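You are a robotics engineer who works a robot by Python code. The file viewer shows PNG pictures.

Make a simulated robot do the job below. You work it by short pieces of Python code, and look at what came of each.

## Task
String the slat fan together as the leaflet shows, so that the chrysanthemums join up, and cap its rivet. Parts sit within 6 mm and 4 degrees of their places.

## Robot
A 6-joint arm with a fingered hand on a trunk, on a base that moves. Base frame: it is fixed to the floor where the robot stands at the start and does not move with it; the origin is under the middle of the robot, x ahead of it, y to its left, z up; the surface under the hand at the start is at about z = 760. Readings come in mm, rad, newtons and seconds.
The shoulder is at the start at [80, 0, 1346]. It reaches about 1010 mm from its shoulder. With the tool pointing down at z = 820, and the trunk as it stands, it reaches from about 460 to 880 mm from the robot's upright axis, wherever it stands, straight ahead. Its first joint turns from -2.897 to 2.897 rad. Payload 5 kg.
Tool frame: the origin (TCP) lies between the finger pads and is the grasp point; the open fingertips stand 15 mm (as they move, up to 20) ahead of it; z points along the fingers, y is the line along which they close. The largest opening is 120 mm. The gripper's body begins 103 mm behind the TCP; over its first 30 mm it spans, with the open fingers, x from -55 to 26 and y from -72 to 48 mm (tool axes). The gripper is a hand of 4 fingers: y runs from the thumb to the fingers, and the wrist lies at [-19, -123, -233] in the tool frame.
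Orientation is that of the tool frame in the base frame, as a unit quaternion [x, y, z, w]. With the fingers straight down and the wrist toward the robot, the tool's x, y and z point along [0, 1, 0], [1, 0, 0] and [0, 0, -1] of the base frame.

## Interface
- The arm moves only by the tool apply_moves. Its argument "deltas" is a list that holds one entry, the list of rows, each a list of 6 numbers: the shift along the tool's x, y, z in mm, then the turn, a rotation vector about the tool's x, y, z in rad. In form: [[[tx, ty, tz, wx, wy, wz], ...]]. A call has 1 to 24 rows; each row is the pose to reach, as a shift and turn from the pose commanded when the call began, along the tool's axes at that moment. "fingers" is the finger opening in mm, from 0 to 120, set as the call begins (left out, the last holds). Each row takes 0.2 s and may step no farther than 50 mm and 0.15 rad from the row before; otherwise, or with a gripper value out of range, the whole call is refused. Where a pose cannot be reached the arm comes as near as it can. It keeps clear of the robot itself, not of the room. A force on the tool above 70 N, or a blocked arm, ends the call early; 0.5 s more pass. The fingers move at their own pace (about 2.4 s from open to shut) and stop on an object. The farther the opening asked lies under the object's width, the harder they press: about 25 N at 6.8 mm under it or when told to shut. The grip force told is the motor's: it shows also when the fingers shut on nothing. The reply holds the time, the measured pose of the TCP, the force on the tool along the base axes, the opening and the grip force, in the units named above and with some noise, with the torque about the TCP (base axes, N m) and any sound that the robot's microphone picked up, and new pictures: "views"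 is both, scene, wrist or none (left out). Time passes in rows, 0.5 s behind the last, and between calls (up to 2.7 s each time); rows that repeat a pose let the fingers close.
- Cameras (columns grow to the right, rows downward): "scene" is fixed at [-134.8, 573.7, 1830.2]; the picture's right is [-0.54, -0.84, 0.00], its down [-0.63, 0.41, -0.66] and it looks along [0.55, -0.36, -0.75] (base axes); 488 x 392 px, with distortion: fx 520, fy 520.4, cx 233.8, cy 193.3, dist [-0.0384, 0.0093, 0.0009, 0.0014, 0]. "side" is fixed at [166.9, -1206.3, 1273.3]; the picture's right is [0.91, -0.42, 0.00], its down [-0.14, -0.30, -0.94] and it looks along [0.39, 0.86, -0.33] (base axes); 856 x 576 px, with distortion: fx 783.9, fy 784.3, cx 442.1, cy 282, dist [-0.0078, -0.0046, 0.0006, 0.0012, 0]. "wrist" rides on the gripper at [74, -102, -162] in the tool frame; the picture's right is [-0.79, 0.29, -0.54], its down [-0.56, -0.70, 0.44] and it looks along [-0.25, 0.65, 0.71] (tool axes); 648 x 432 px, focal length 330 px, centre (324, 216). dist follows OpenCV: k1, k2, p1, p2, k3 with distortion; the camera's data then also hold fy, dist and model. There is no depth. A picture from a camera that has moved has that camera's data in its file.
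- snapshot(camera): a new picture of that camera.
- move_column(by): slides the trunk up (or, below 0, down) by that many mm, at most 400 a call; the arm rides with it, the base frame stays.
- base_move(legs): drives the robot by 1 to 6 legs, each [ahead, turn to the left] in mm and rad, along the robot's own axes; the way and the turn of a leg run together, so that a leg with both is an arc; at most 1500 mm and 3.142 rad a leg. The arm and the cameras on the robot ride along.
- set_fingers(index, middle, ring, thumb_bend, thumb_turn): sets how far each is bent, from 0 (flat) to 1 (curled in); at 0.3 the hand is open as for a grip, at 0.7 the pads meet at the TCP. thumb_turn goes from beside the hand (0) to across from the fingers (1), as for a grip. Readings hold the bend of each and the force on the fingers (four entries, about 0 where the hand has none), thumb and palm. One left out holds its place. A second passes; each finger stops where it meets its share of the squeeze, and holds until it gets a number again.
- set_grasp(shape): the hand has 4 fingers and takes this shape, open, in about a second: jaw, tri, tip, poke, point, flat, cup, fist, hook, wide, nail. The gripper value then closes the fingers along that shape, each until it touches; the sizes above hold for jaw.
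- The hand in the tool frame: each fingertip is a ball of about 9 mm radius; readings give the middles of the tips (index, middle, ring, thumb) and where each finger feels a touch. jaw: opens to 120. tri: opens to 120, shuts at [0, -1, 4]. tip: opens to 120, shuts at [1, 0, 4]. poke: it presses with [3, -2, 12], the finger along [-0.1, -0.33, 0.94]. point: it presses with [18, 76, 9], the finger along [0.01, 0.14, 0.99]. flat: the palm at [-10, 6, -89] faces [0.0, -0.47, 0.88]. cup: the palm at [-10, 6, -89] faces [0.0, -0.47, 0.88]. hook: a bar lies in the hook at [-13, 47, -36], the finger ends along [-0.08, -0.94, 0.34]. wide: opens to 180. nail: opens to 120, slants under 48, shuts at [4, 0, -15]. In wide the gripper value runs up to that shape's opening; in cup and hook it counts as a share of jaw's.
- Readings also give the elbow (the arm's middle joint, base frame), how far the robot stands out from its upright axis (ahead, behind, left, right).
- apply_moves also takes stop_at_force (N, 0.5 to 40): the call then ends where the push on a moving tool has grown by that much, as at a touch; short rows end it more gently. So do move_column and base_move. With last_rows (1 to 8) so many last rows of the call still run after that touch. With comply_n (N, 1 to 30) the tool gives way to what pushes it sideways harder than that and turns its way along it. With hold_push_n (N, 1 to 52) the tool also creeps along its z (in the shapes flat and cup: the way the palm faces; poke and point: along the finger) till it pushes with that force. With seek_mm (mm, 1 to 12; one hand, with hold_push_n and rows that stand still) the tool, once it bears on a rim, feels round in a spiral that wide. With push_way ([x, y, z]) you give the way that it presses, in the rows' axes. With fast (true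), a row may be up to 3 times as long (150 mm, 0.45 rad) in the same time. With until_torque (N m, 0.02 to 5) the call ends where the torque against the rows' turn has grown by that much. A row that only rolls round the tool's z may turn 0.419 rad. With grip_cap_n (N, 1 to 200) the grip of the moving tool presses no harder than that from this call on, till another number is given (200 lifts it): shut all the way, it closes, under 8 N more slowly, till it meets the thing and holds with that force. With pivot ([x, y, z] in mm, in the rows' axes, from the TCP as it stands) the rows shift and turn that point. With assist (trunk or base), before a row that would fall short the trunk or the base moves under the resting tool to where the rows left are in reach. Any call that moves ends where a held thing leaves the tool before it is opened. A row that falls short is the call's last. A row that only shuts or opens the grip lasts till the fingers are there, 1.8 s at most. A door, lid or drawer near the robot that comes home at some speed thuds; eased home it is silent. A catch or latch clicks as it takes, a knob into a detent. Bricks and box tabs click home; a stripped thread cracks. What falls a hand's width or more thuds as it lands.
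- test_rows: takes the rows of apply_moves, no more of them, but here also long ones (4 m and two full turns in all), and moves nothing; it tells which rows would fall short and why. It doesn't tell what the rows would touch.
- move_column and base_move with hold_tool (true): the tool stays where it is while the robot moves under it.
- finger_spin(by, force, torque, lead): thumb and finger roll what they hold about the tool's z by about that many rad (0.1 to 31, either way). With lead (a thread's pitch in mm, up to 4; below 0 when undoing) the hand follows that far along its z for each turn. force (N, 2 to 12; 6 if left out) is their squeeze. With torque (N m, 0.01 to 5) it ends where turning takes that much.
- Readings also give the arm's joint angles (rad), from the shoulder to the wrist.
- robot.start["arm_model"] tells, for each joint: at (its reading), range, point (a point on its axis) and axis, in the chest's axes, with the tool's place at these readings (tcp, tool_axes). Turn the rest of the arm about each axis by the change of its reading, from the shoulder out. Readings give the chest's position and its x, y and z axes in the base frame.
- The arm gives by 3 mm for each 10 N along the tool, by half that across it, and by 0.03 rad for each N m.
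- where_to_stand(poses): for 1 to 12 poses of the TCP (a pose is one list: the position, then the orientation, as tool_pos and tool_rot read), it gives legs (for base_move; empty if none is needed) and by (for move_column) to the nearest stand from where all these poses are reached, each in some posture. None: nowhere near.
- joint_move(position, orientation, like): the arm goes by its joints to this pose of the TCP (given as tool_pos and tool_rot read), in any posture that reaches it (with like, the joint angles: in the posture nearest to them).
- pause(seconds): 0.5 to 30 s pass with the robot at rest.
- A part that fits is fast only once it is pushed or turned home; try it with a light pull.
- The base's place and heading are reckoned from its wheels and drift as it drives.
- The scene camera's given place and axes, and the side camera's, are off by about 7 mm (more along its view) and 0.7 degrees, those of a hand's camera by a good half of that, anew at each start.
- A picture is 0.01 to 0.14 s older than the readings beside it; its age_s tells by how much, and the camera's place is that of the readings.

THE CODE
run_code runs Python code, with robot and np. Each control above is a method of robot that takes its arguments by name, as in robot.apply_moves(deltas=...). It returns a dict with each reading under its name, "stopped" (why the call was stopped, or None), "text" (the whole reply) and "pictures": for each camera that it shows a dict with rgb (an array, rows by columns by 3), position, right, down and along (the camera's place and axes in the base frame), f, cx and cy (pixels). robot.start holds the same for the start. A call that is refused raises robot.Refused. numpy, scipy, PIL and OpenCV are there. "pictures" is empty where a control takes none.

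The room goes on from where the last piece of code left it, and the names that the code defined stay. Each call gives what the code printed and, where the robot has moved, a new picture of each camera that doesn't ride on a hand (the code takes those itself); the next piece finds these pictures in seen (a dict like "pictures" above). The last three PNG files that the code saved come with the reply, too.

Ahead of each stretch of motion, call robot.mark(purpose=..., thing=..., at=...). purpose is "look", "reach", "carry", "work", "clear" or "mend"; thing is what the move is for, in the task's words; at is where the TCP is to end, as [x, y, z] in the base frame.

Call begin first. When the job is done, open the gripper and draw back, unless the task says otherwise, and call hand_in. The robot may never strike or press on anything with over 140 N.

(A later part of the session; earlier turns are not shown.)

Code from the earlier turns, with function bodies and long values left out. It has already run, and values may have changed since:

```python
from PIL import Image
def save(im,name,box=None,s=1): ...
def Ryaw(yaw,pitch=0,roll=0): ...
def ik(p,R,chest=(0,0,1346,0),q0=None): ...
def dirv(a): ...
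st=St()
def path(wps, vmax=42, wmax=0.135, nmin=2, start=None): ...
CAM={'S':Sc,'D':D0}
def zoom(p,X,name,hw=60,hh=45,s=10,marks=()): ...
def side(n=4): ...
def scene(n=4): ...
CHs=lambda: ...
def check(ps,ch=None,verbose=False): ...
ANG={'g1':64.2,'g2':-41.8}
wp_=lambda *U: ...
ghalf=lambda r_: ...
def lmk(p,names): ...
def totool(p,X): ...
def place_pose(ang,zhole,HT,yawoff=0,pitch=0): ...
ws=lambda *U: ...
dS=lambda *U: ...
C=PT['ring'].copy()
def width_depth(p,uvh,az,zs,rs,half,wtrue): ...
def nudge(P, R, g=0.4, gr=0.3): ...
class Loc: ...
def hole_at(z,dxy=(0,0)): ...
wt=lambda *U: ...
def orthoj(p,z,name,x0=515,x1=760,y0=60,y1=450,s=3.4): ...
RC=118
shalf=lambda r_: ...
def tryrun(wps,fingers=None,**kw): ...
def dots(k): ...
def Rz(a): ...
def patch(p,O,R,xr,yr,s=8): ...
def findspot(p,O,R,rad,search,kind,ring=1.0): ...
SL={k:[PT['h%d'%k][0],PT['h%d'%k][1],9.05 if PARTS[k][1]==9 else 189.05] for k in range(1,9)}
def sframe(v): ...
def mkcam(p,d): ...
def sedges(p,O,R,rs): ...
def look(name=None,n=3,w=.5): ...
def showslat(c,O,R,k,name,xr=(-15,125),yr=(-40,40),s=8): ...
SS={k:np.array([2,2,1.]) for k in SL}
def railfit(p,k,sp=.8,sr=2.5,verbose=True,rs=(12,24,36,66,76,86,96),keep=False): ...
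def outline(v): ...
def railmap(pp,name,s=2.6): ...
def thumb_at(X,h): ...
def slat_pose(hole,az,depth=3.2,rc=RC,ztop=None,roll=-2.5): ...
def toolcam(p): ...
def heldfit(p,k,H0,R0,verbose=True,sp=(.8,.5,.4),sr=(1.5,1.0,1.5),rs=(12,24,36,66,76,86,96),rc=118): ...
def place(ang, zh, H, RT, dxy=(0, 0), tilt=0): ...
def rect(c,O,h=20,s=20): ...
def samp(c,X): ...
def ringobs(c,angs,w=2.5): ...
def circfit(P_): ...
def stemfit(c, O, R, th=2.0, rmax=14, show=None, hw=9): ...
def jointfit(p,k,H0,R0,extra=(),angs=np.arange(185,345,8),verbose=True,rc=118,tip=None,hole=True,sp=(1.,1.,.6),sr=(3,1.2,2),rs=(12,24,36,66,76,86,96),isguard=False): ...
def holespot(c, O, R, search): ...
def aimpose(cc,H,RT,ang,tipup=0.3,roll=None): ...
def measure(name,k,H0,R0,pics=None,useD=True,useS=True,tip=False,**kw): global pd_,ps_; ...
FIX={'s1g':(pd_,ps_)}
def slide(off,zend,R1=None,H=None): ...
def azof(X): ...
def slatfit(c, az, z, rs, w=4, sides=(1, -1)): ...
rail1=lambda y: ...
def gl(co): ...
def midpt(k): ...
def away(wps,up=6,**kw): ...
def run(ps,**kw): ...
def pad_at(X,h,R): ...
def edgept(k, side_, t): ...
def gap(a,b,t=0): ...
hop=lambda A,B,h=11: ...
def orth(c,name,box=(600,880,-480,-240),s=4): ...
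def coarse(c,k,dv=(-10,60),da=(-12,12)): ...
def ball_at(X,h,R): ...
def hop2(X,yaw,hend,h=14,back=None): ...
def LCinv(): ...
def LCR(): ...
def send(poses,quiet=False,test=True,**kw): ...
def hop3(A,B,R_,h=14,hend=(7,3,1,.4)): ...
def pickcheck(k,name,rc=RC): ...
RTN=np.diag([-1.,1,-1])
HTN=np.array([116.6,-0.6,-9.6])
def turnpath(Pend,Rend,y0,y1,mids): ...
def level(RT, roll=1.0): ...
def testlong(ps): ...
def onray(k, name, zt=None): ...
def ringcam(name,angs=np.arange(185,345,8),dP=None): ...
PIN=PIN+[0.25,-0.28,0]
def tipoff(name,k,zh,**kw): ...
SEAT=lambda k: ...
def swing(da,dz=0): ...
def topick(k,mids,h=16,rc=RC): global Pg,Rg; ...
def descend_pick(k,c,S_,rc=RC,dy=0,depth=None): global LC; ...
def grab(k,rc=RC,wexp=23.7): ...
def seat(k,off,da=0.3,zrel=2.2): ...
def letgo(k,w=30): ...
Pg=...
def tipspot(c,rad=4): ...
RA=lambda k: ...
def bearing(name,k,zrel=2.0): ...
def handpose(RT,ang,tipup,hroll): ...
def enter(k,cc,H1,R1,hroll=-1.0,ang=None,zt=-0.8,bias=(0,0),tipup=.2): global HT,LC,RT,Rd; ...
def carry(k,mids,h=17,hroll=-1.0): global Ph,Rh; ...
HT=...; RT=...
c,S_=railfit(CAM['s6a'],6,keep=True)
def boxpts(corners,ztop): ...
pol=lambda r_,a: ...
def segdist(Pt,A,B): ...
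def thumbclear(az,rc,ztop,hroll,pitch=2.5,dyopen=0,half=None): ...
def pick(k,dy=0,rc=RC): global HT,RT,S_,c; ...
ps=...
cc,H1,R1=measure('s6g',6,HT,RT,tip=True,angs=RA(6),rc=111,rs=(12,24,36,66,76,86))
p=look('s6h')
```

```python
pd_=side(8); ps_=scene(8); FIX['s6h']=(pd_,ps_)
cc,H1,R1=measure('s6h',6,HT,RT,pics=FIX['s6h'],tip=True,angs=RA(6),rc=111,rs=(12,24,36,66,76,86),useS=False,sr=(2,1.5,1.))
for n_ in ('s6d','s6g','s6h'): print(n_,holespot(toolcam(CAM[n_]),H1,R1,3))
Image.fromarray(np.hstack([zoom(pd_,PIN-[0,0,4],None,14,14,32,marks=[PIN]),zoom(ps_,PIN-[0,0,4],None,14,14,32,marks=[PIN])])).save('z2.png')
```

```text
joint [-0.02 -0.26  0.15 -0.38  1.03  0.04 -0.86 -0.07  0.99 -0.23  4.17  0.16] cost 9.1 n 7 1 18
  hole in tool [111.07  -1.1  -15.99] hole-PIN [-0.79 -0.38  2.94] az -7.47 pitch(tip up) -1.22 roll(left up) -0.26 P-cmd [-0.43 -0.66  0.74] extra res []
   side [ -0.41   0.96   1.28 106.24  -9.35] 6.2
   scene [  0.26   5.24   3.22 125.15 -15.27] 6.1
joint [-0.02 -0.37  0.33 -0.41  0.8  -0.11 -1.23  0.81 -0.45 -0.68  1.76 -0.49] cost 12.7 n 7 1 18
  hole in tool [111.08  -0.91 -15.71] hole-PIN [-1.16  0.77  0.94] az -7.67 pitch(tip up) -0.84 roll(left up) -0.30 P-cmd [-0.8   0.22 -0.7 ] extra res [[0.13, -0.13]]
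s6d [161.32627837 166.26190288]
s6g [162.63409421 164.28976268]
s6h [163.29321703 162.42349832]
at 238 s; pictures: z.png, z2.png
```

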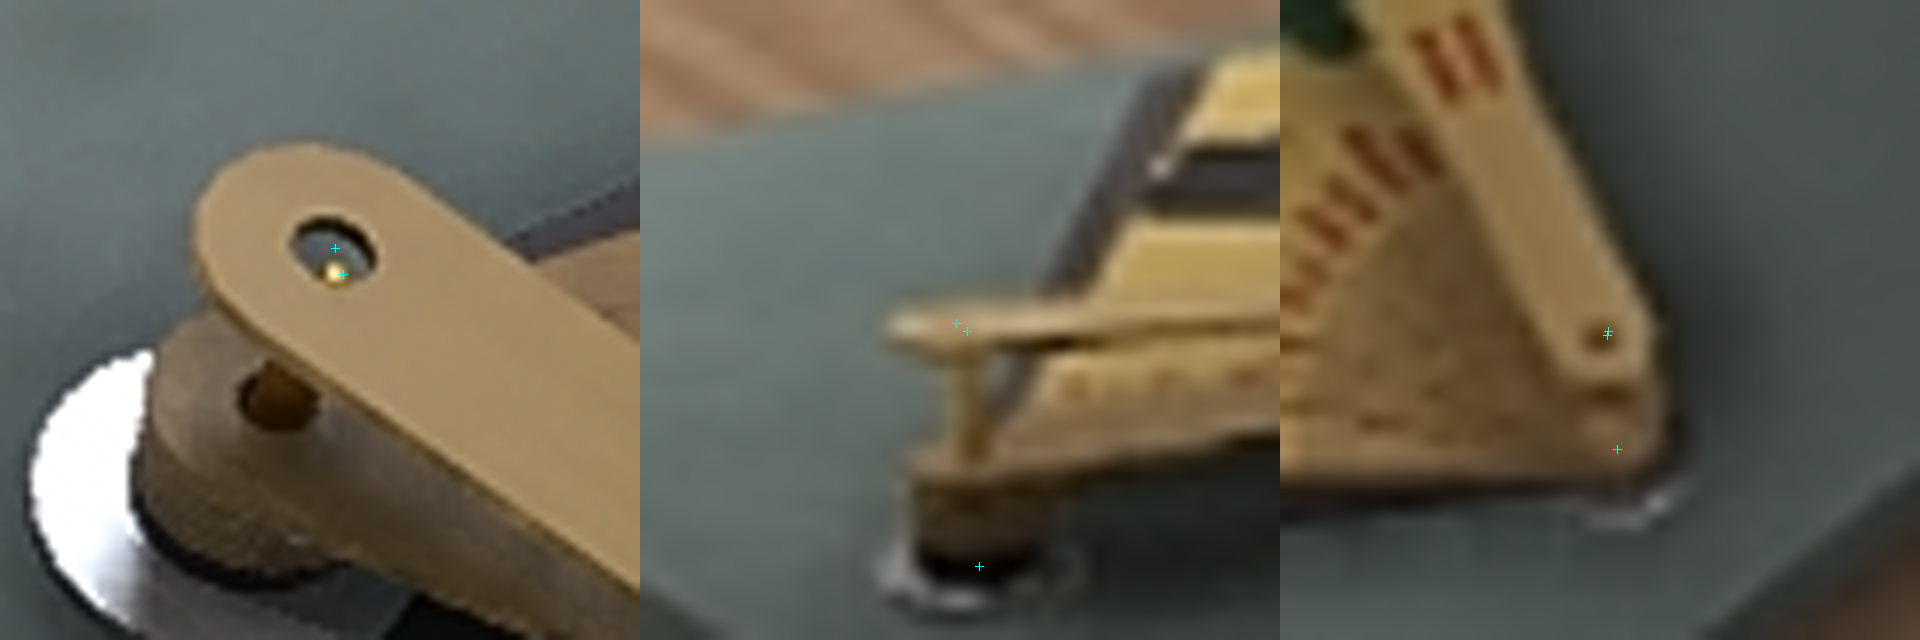

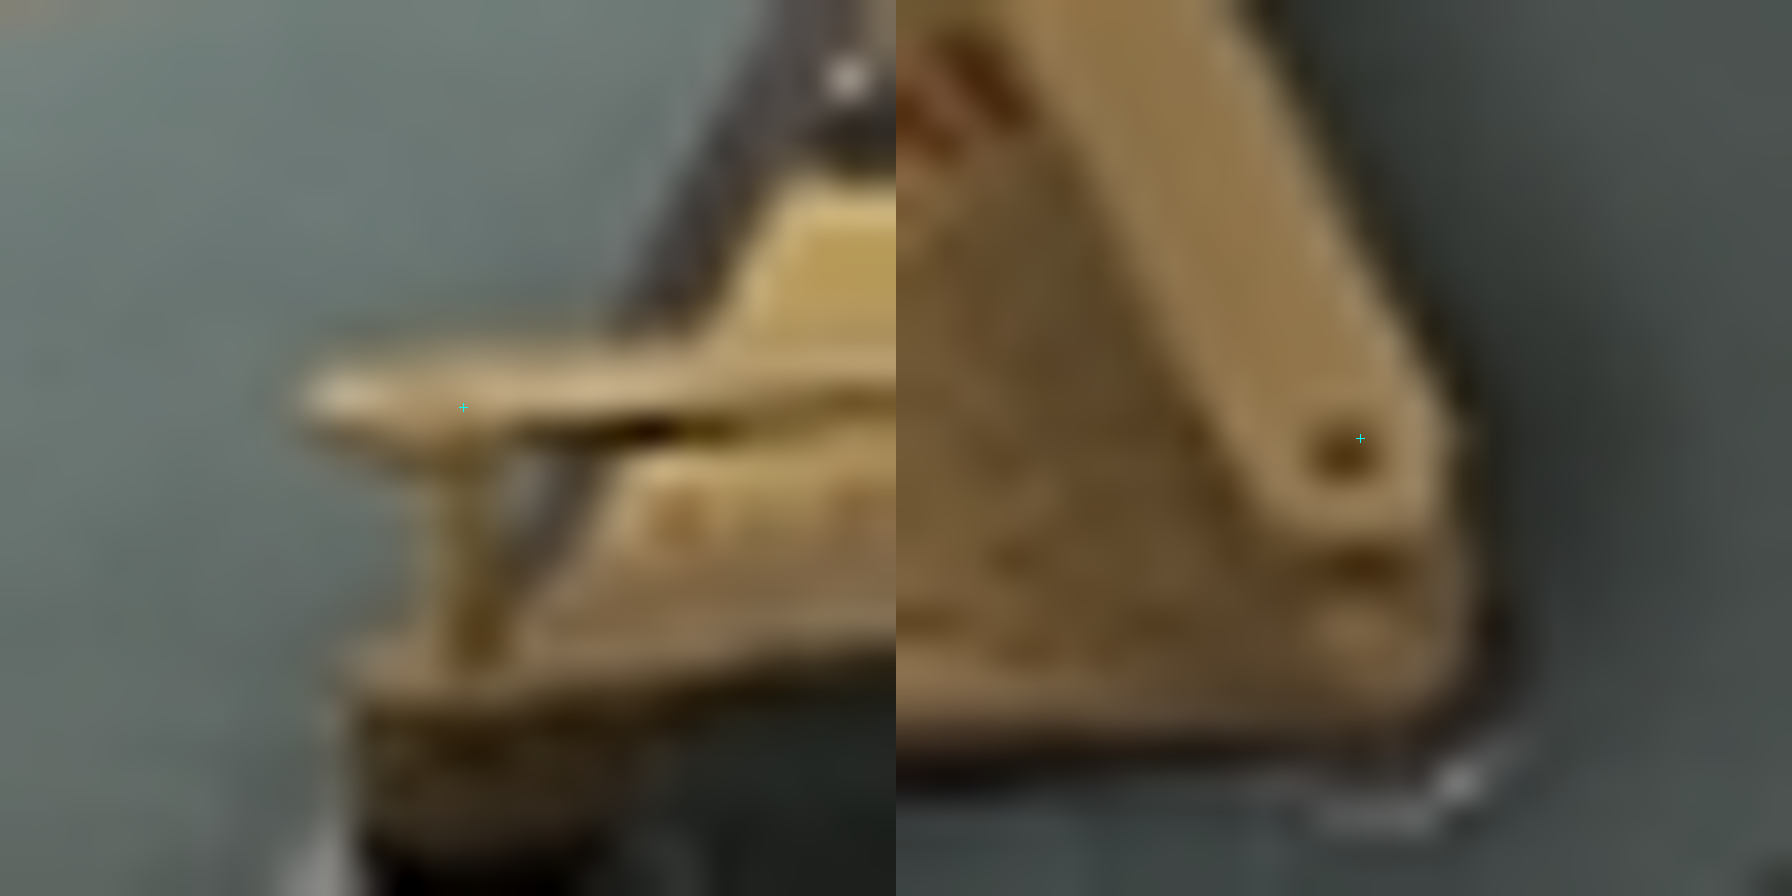

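```python
HT=H1.copy(); RT=R1.copy()
def seat(k,off,cc,ang,hroll,zrel=2.5,tipup=.2):
    Rn=handpose(RT,ang,tipup,hroll); R1_=Rn@cc['RR'].T@st.cR
    ps=[(st.cp-np.r_[off[:2],0],st.cR)]+slide(off,SEAT(k)+zrel,R1_,HT)
    r=send(ps); p=look('s%di'%k); save(p['rgb'],'w.png',(60,120,420,400),4); return bearing('s%di'%k,k,1.2)
a_,b_=seat(6,np.array([-.5,.85,1.0]),cc,ANG[6]+1.0,-.5)
```

```text
t 240.2 pos [652.4, 223.1, 793.3] yaw 173.45 z-axis [ 0.0543  0.0049 -0.9985] F [0.4, 0.7, 3.0] w 8.7 gf 0.0 ff [0.0, 0.0, 0.0, 0.0, 0.0, 0.0] stop stopped in row 7: the held thing left the tool; the commanded pose is now the measured one chestz 1404.6 q [-0.644, 0.18, 0.0, 1.545, 0.482, -1.272, -0.937]
    joints allow a turn about the tool's z of: [3.491, -2.269]
    stopped in row 7: the held thing left the tool; the commanded pose is now the measured one
right edge offsets [-1.4, -1.4, -1.4, -1.3, -1.2, -1.2, -1.2] hub -1.48 slope 0.20 deg; offset at r=126: -1.1, r=186: -0.8
at 241 s; pictures: scene, side, w.png
```

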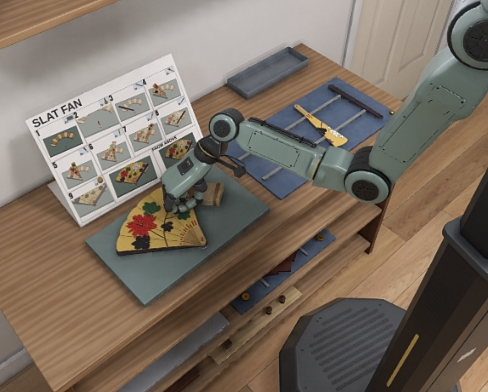

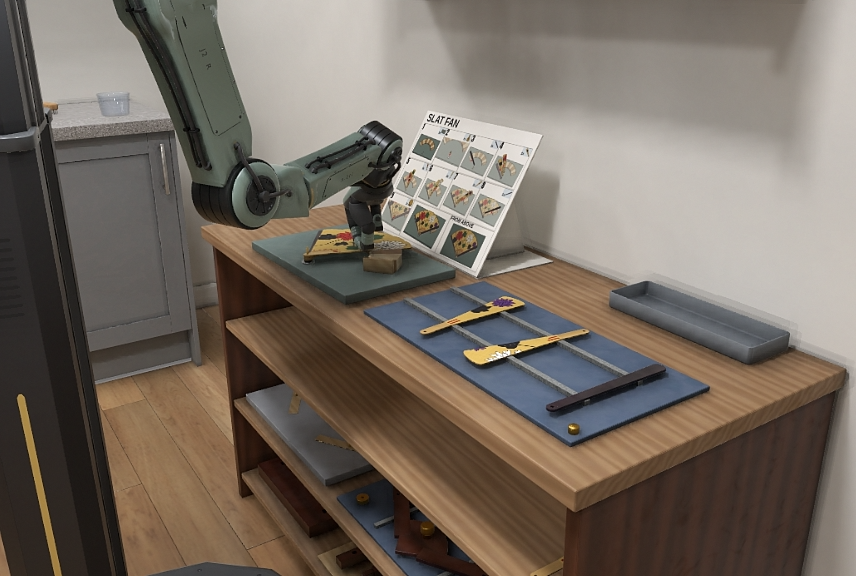

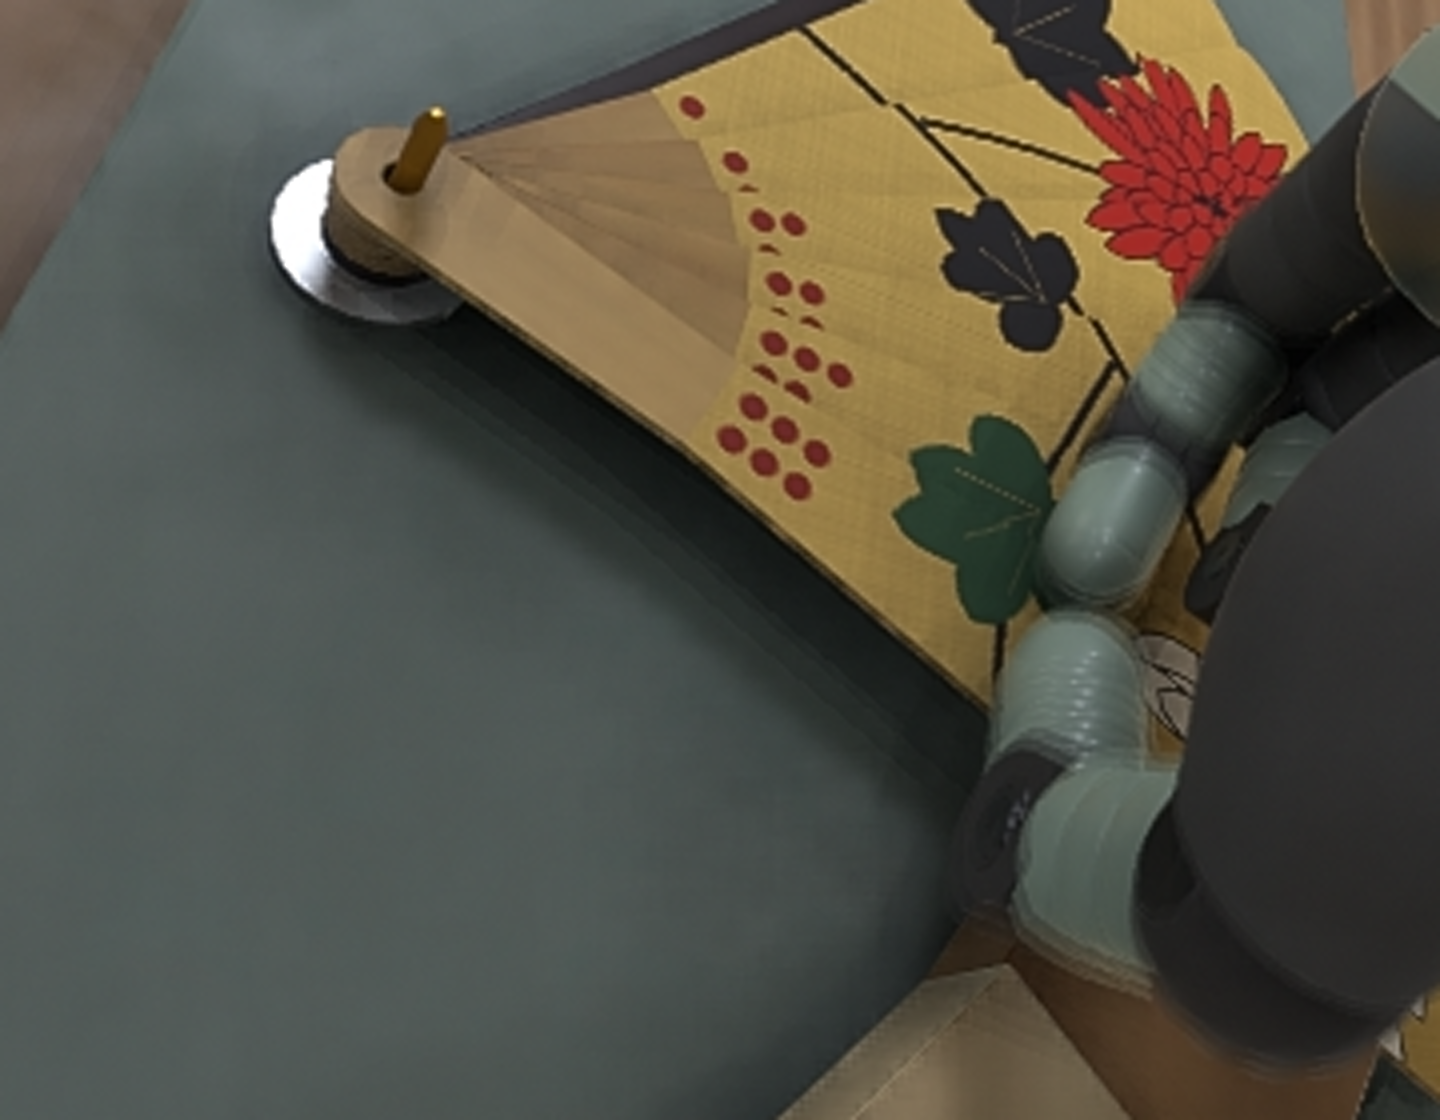

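```python
bearing('s6i',6,0)
p=look('s6j'); cc=ringcam('s6j',RA(6)); nudge(cc['P'],cc['RR'],.5,.3)
Pa=st.cp.copy(); DEPTH=5.5
ps=topick(7,[(Pa[0]+3,Pa[1]-14,831,167,1,-1),(683,40,840,108,0,-2),(715,-140,826,45,0,-2)],h=14,rc=109)
robot.mark(purpose='reach',thing='slat 7',at=Pg.tolist())
r=run(ps,fingers=30)
p=look('s7a'); SL[7]=coarse(p,7,(-5,5),(-3,3)); SS[7]=np.array([1.5,1.5,.7]); c,S_=railfit(CAM['s7a'],7,keep=True); showslat(c,*sframe(S_[7]),7,'sl.png',yr=(-55,65)); orthoj(scene(6),798,'j.png')
pd_=side(8); zoom(pd_,C+110*dirv(-5)+[0,0,12],'z2.png',60,28,15)
print(st.r['fingertips'])
```

```text
right edge offsets [-0.6, -0.6, -0.6, -0.5, -0.5, -0.5, -0.4] hub -0.66 slope 0.14 deg; offset at r=126: -0.3, r=186: -0.2
rows 24
max err 0.0 qmin [-0.64 -0.13  1.53 -0.68 -1.65 -0.93] qmax [-0.06  0.18  2.02  0.48 -1.22  1.45]
t 247.5 pos [732.2, -282.4, 781.6] yaw 2.87 z-axis [ 0.003  -0.0399 -0.9992] F [-0.4, 0.3, 0.1] w 30.0 gf 0.0 ff [0.0, 0.0, 0.0, 0.0, 0.1, 0.0] stop None chestz 1404.6 q [-0.065, 0.152, 0.0, 1.531, -0.688, -1.62, 1.457]
    joints allow a turn about the tool's z of: [0.873, -3.84]
slat 7 shift 2.0 turn 0.2 score 0.59
railfit d [-0.26 -0.29 -2.49  0.7   1.18 -0.24] sd [0.73 0.74 0.4 ] cost 11.5 obs {7: 8} edges 7 slat [ 841.54 -275.5   183.23] [ 0.95  1.08 -0.08] P-cmd [-0.6 -1.  -1.5] [-0.13 -0.02 -0.19]
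z2.png box (301, 221) s 15
[[3.0, 25.4, -15.0], [-12.2, -3.7, -55.9], [-33.5, -9.3, -66.5], [3.0, -25.0, -15.3]]
at 248 s; pictures: scene, side, sl.png, j.png, z2.png
```

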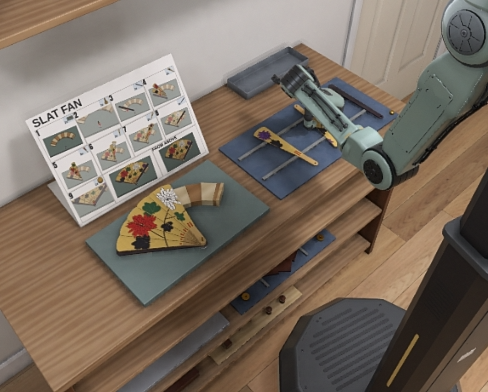

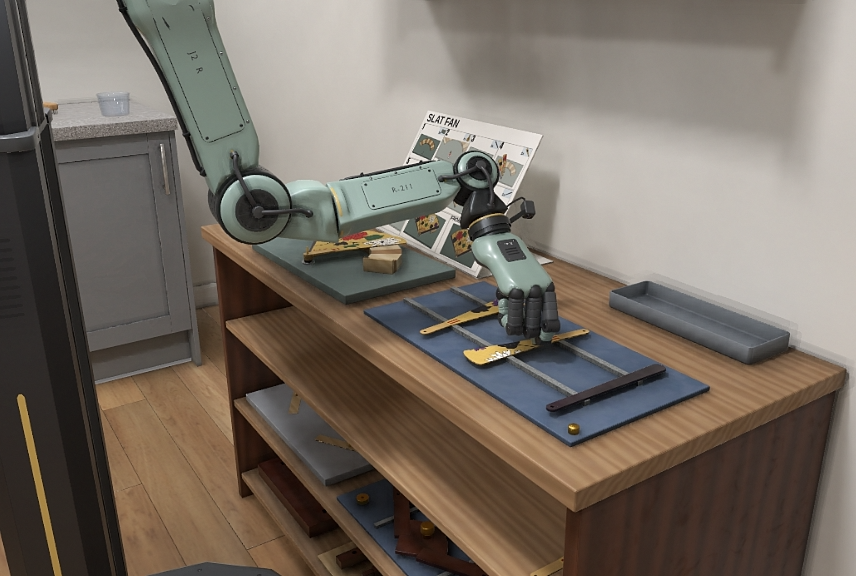

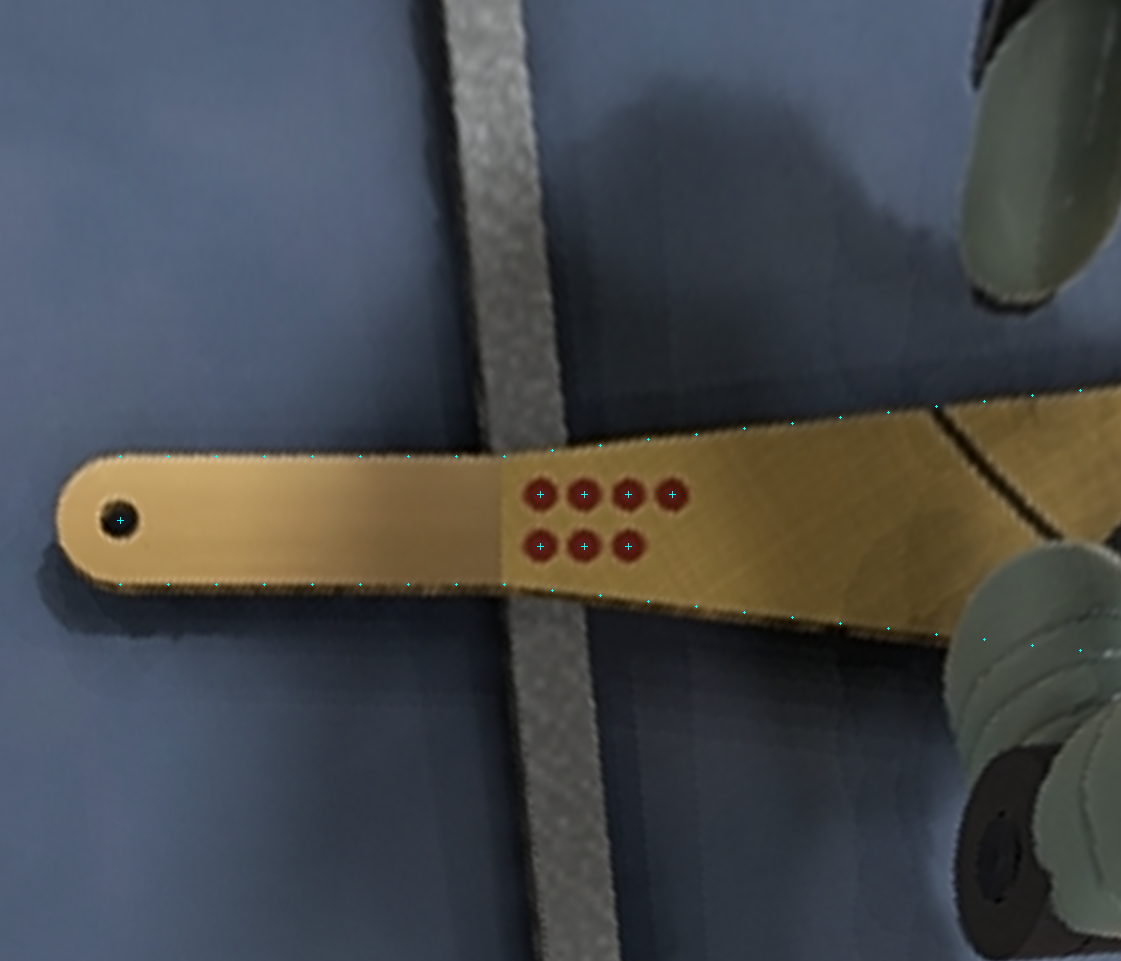

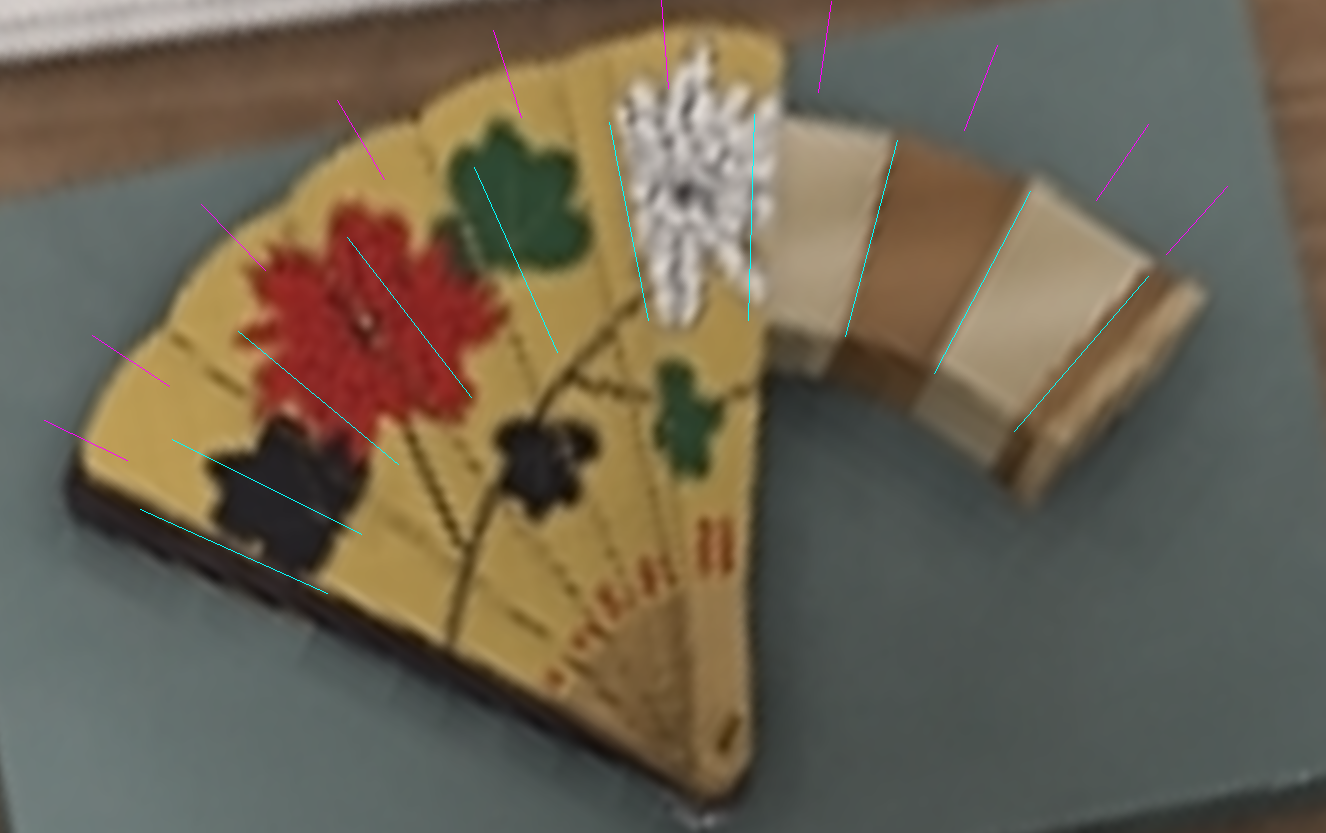

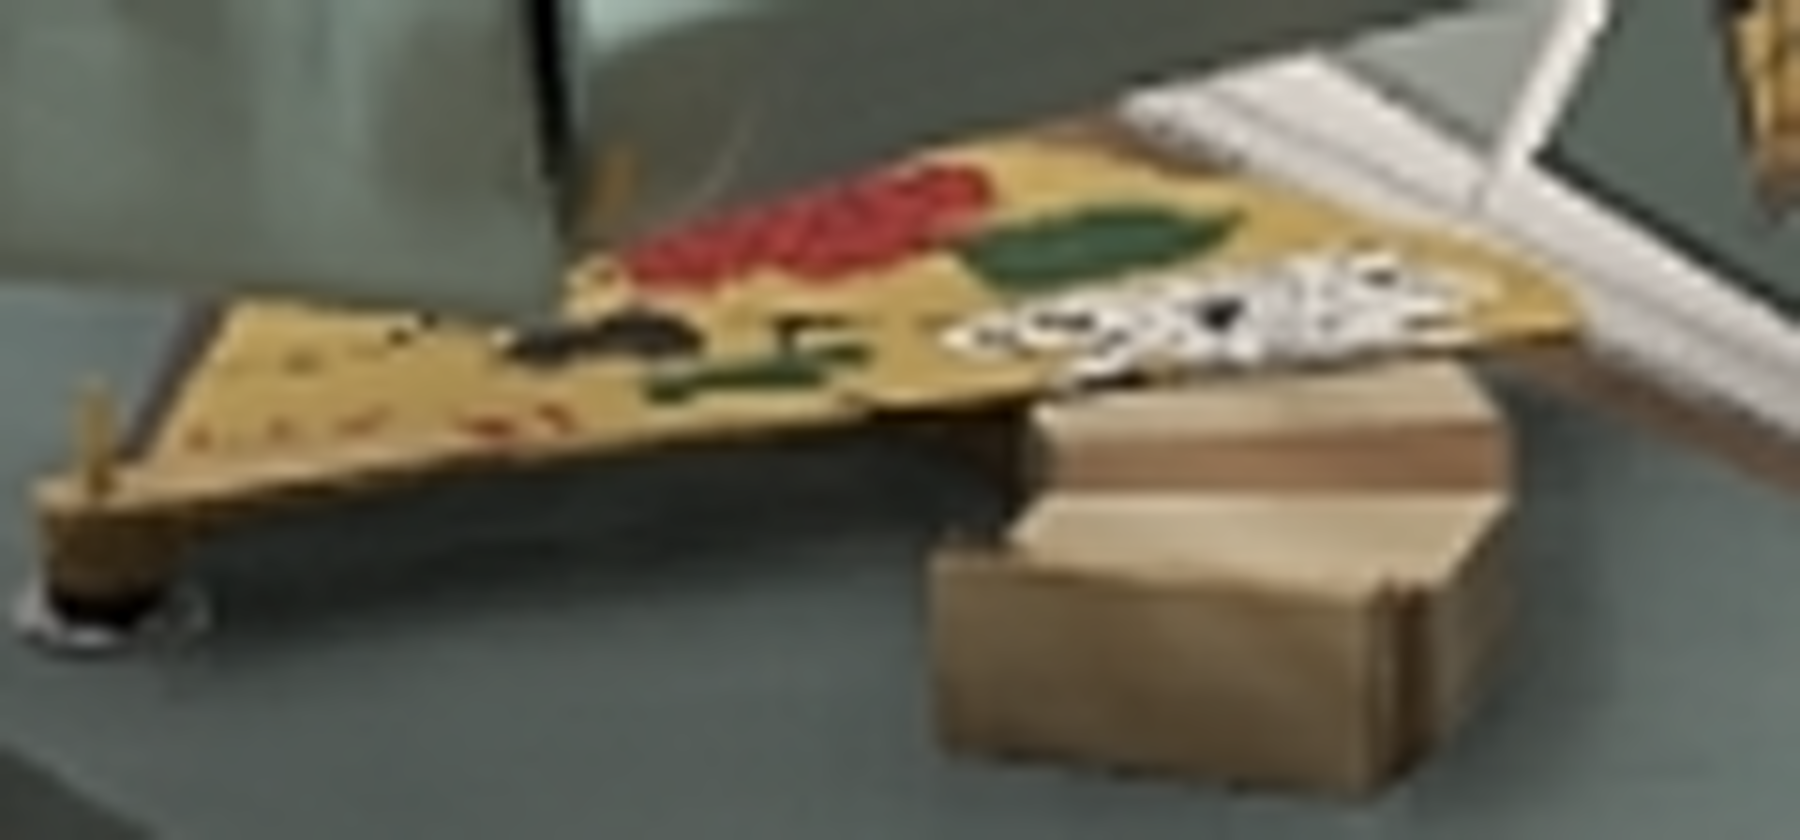

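```python
ps_=scene(8)
for az in (1,2,3,4): print(az,slatfit(ps_,az,SEAT(6),(20,40,70,85,110,195,200),w=5,sides=(-1,)))
print(slatfit(pd_,2.5,SEAT(6),(20,40,70,85,110,195,200),w=6,sides=(-1,)))
for yaw in (0,10,20,30,45):
    for pit in (0,-8,8):
        R=Ryaw(yaw,pit,-4); q,e=ik(np.array([650,240,790.]),R,CHs(),q0=np.array([-1,.5,1,-.6,-1.8,2.])); print(yaw,pit,q.round(2),round(e,1))
```

```text
1 {-1: [0.6, 1.1, 1.8, 2.0, 3.1, 4.0, 4.0]}
2 {-1: [0.3, 0.4, 0.6, 0.5, 1.1, 1.5, 1.4]}
3 {-1: [-0.1, -0.3, -0.7, -1.0, -0.8, -2.0, -2.1]}
4 {-1: [-0.5, -1.0, -1.9, -2.5, -2.8, -4.2, -4.2]}
{-1: [2.1, 2.0, 0.3, 1.0, 2.0, 3.1, 3.5]}
0 0 [-1.03  0.89  0.29 -0.39 -1.78  2.57] 0.0
0 -8 [-0.99  0.94  0.21 -0.32 -1.77  2.48] 9.5
0 8 [-1.07  0.74  0.59 -0.49 -1.87  2.6 ] 0.0
10 0 [-1.06  0.73  0.62 -0.49 -1.87  2.36] 0.0
10 -8 [-1.02  0.93  0.21 -0.41 -1.74  2.36] 2.1
10 8 [-1.1   0.63  0.79 -0.57 -1.88  2.42] 0.0
20 0 [-1.08  0.63  0.8  -0.57 -1.87  2.18] 0.0
20 -8 [-1.05  0.76  0.55 -0.5  -1.85  2.15] 0.0
20 8 [-1.11  0.54  0.95 -0.64 -1.85  2.24] 0.0
30 0 [-1.1   0.55  0.95 -0.64 -1.84  2.01] 0.0
30 -8 [-1.07  0.66  0.75 -0.59 -1.85  1.97] 0.0
30 8 [-1.13  0.45  1.09 -0.69 -1.79  2.07] 0.0
45 0 [-1.11  0.43  1.15 -0.7  -1.74  1.76] 0.0
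45 -8 [-1.1   0.53  0.98 -0.67 -1.79  1.71] 0.0
45 8 [-1.13  0.34  1.27 -0.73 -1.67  1.83] 0.0
at 248 s; pictures: none, as the robot has not moved
```

```python
c,S_=railfit(CAM['s7a'],7); nudge(c['P'],c['RR'],.6,.4)
TN=np.array([3.2,-18.7,-7.4])   # middle of the thumb nail's tip, underside, at opening 30
def pushpose(az6,back,h,yaw=20,r_=108):
    R=Ryaw(yaw,0,-4); E=PIN+Rz(az6)@np.array([r_,shalf(r_),0]); n=dirv(az6+6.6+90); X=E+n*back; X[2]=SEAT(5)+h
    # the nail's leading corner
    cs=[TN+[s*4.75,0,0] for s in (1,-1)]; cn=min(cs,key=lambda v:(R@v)@n)
    return X-R@cn,R
Pp,Rp=pushpose(2.4,2.5,8); print(Pp)
wps=[(np.array([722,-240,812.]),Ryaw(9,0,-3)),(np.array([685,-20,828.]),Ryaw(32,0,-4)),(Pp+[4,-45,27],Ryaw(24,0,-4)),(Pp+[0,0,12],Rp),(Pp,Rp)]
ps=path(wps); out=check(ps,verbose=True); testlong(ps); print([p_.round(0).tolist() for p_,_ in ps])
```

```text
railfit d [-0.14 -0.16 -2.51  0.7   1.16 -0.17] sd [0.54 0.59 0.38] cost 11.0 obs {7: 8} edges 7 slat [ 841.66 -275.35  183.23] [0.12 0.15 0.  ] P-cmd [-0.5 -0.8 -1.5] [-0.13 -0.03 -0.19]
[654.97546125 241.2427816  798.52247209]
[[-0.09  0.14  1.58 -0.69 -1.64  1.42  0.  ]
 [-0.15  0.11  1.68 -0.7  -1.69  1.38  0.  ]
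 [-0.24  0.07  1.74 -0.71 -1.71  1.37  0.  ]
 [-0.34  0.05  1.77 -0.72 -1.74  1.38  0.  ]
 [-0.44  0.04  1.79 -0.72 -1.76  1.4   0.  ]
 [-0.54  0.05  1.79 -0.73 -1.78  1.41  0.  ]
 [-0.64  0.06  1.77 -0.74 -1.8   1.43  0.  ]
 [-0.73  0.1   1.73 -0.74 -1.84  1.49  0.  ]
 [-0.81  0.16  1.64 -0.74 -1.9   1.58  0.  ]
 [-0.88  0.24  1.55 -0.73 -1.94  1.67  0.  ]
 [-0.95  0.31  1.43 -0.71 -1.97  1.77  0.  ]
 [-1.    0.4   1.3  -0.68 -1.98  1.87  0.  ]
 [-1.05  0.51  1.12 -0.65 -1.98  1.99  0.  ]
 [-1.07  0.61  0.91 -0.6  -1.93  2.11  0.  ]
 [-1.08  0.64  0.82 -0.58 -1.88  2.17  0.  ]]
max err 0.0 qmin [-1.08  0.04  0.82 -0.74 -1.98  1.37] qmax [-0.09  0.64  1.79 -0.58 -1.64  2.17]
every row is in reach
[[729.0, -270.0, 791.0], [723.0, -244.0, 811.0], [715.0, -204.0, 818.0], [707.0, -163.0, 822.0], [700.0, -122.0, 825.0], [694.0, -81.0, 827.0], [688.0, -40.0, 828.0], [682.0, 1.0, 828.0], [677.0, 42.0, 828.0], [671.0, 84.0, 828.0], [667.0, 125.0, 827.0], [662.0, 166.0, 826.0], [658.0, 208.0, 824.0], [655.0, 239.0, 814.0], [655.0, 241.0, 799.0]]
at 248 s; pictures: scene, side
```

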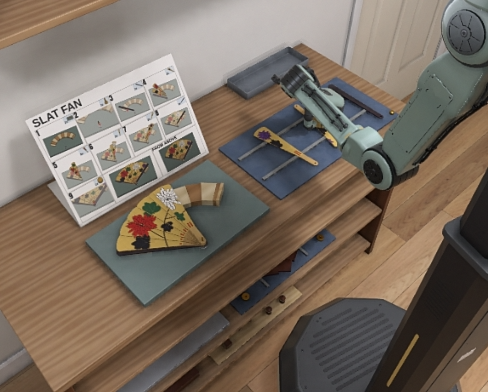

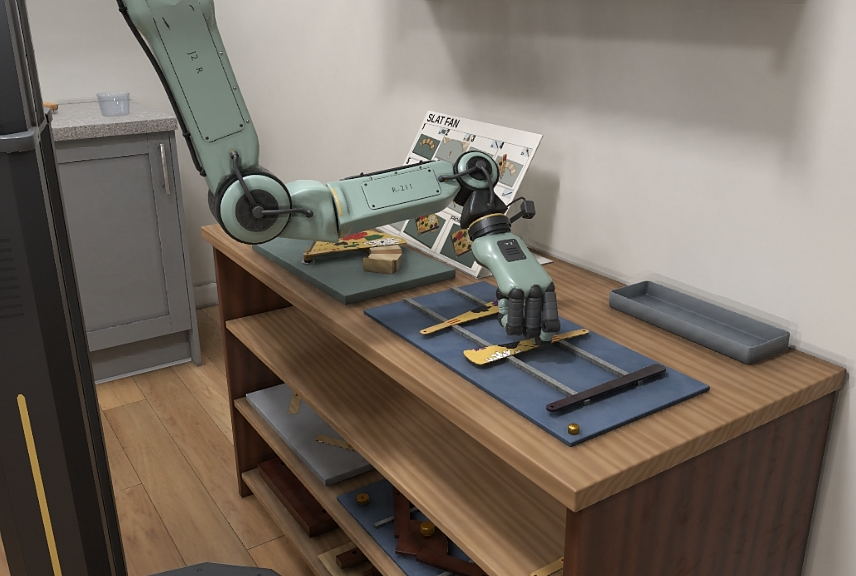

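```python
YP=24; Pp,Rp=pushpose(2.4,2.5,8,YP)
wps=[(np.array([722,-240,812.]),Ryaw(9,0,-3)),(np.array([685,-20,826.]),Ryaw(36,0,-4)),(Pp+[4,-45,25],Ryaw(30,0,-4)),(Pp+[0,0,12],Rp),(Pp,Rp)]
robot.mark(purpose='mend',thing='slat 6 (swing it back to its riser)',at=pushpose(-7.8,0,0,YP)[0].tolist())
r=run(path(wps)); print(r['fingertips'])
p=look('m1'); save(p['rgb'],'w.png',None,2); orthoj(p,SEAT(6),'j.png')
```

```text
t 251.0 pos [654.5, 241.8, 800.0] yaw 24.04 z-axis [ 0.031  -0.069  -0.9971] F [-0.2, -0.3, 1.3] w 30.0 gf 0.1 ff [0.0, 0.0, 0.0, 0.0, 0.0, 0.0] stop None chestz 1404.6 q [-1.086, 0.607, 0.0, 0.871, -0.611, -1.873, 2.098]
    joints allow a turn about the tool's z of: [0.349, -4.189]
[[3.0, 25.4, -15.0], [-12.2, -3.7, -55.9], [-33.5, -9.3, -66.5], [3.0, -25.0, -15.3]]
at 251 s; pictures: scene, side, w.png, j.png
```

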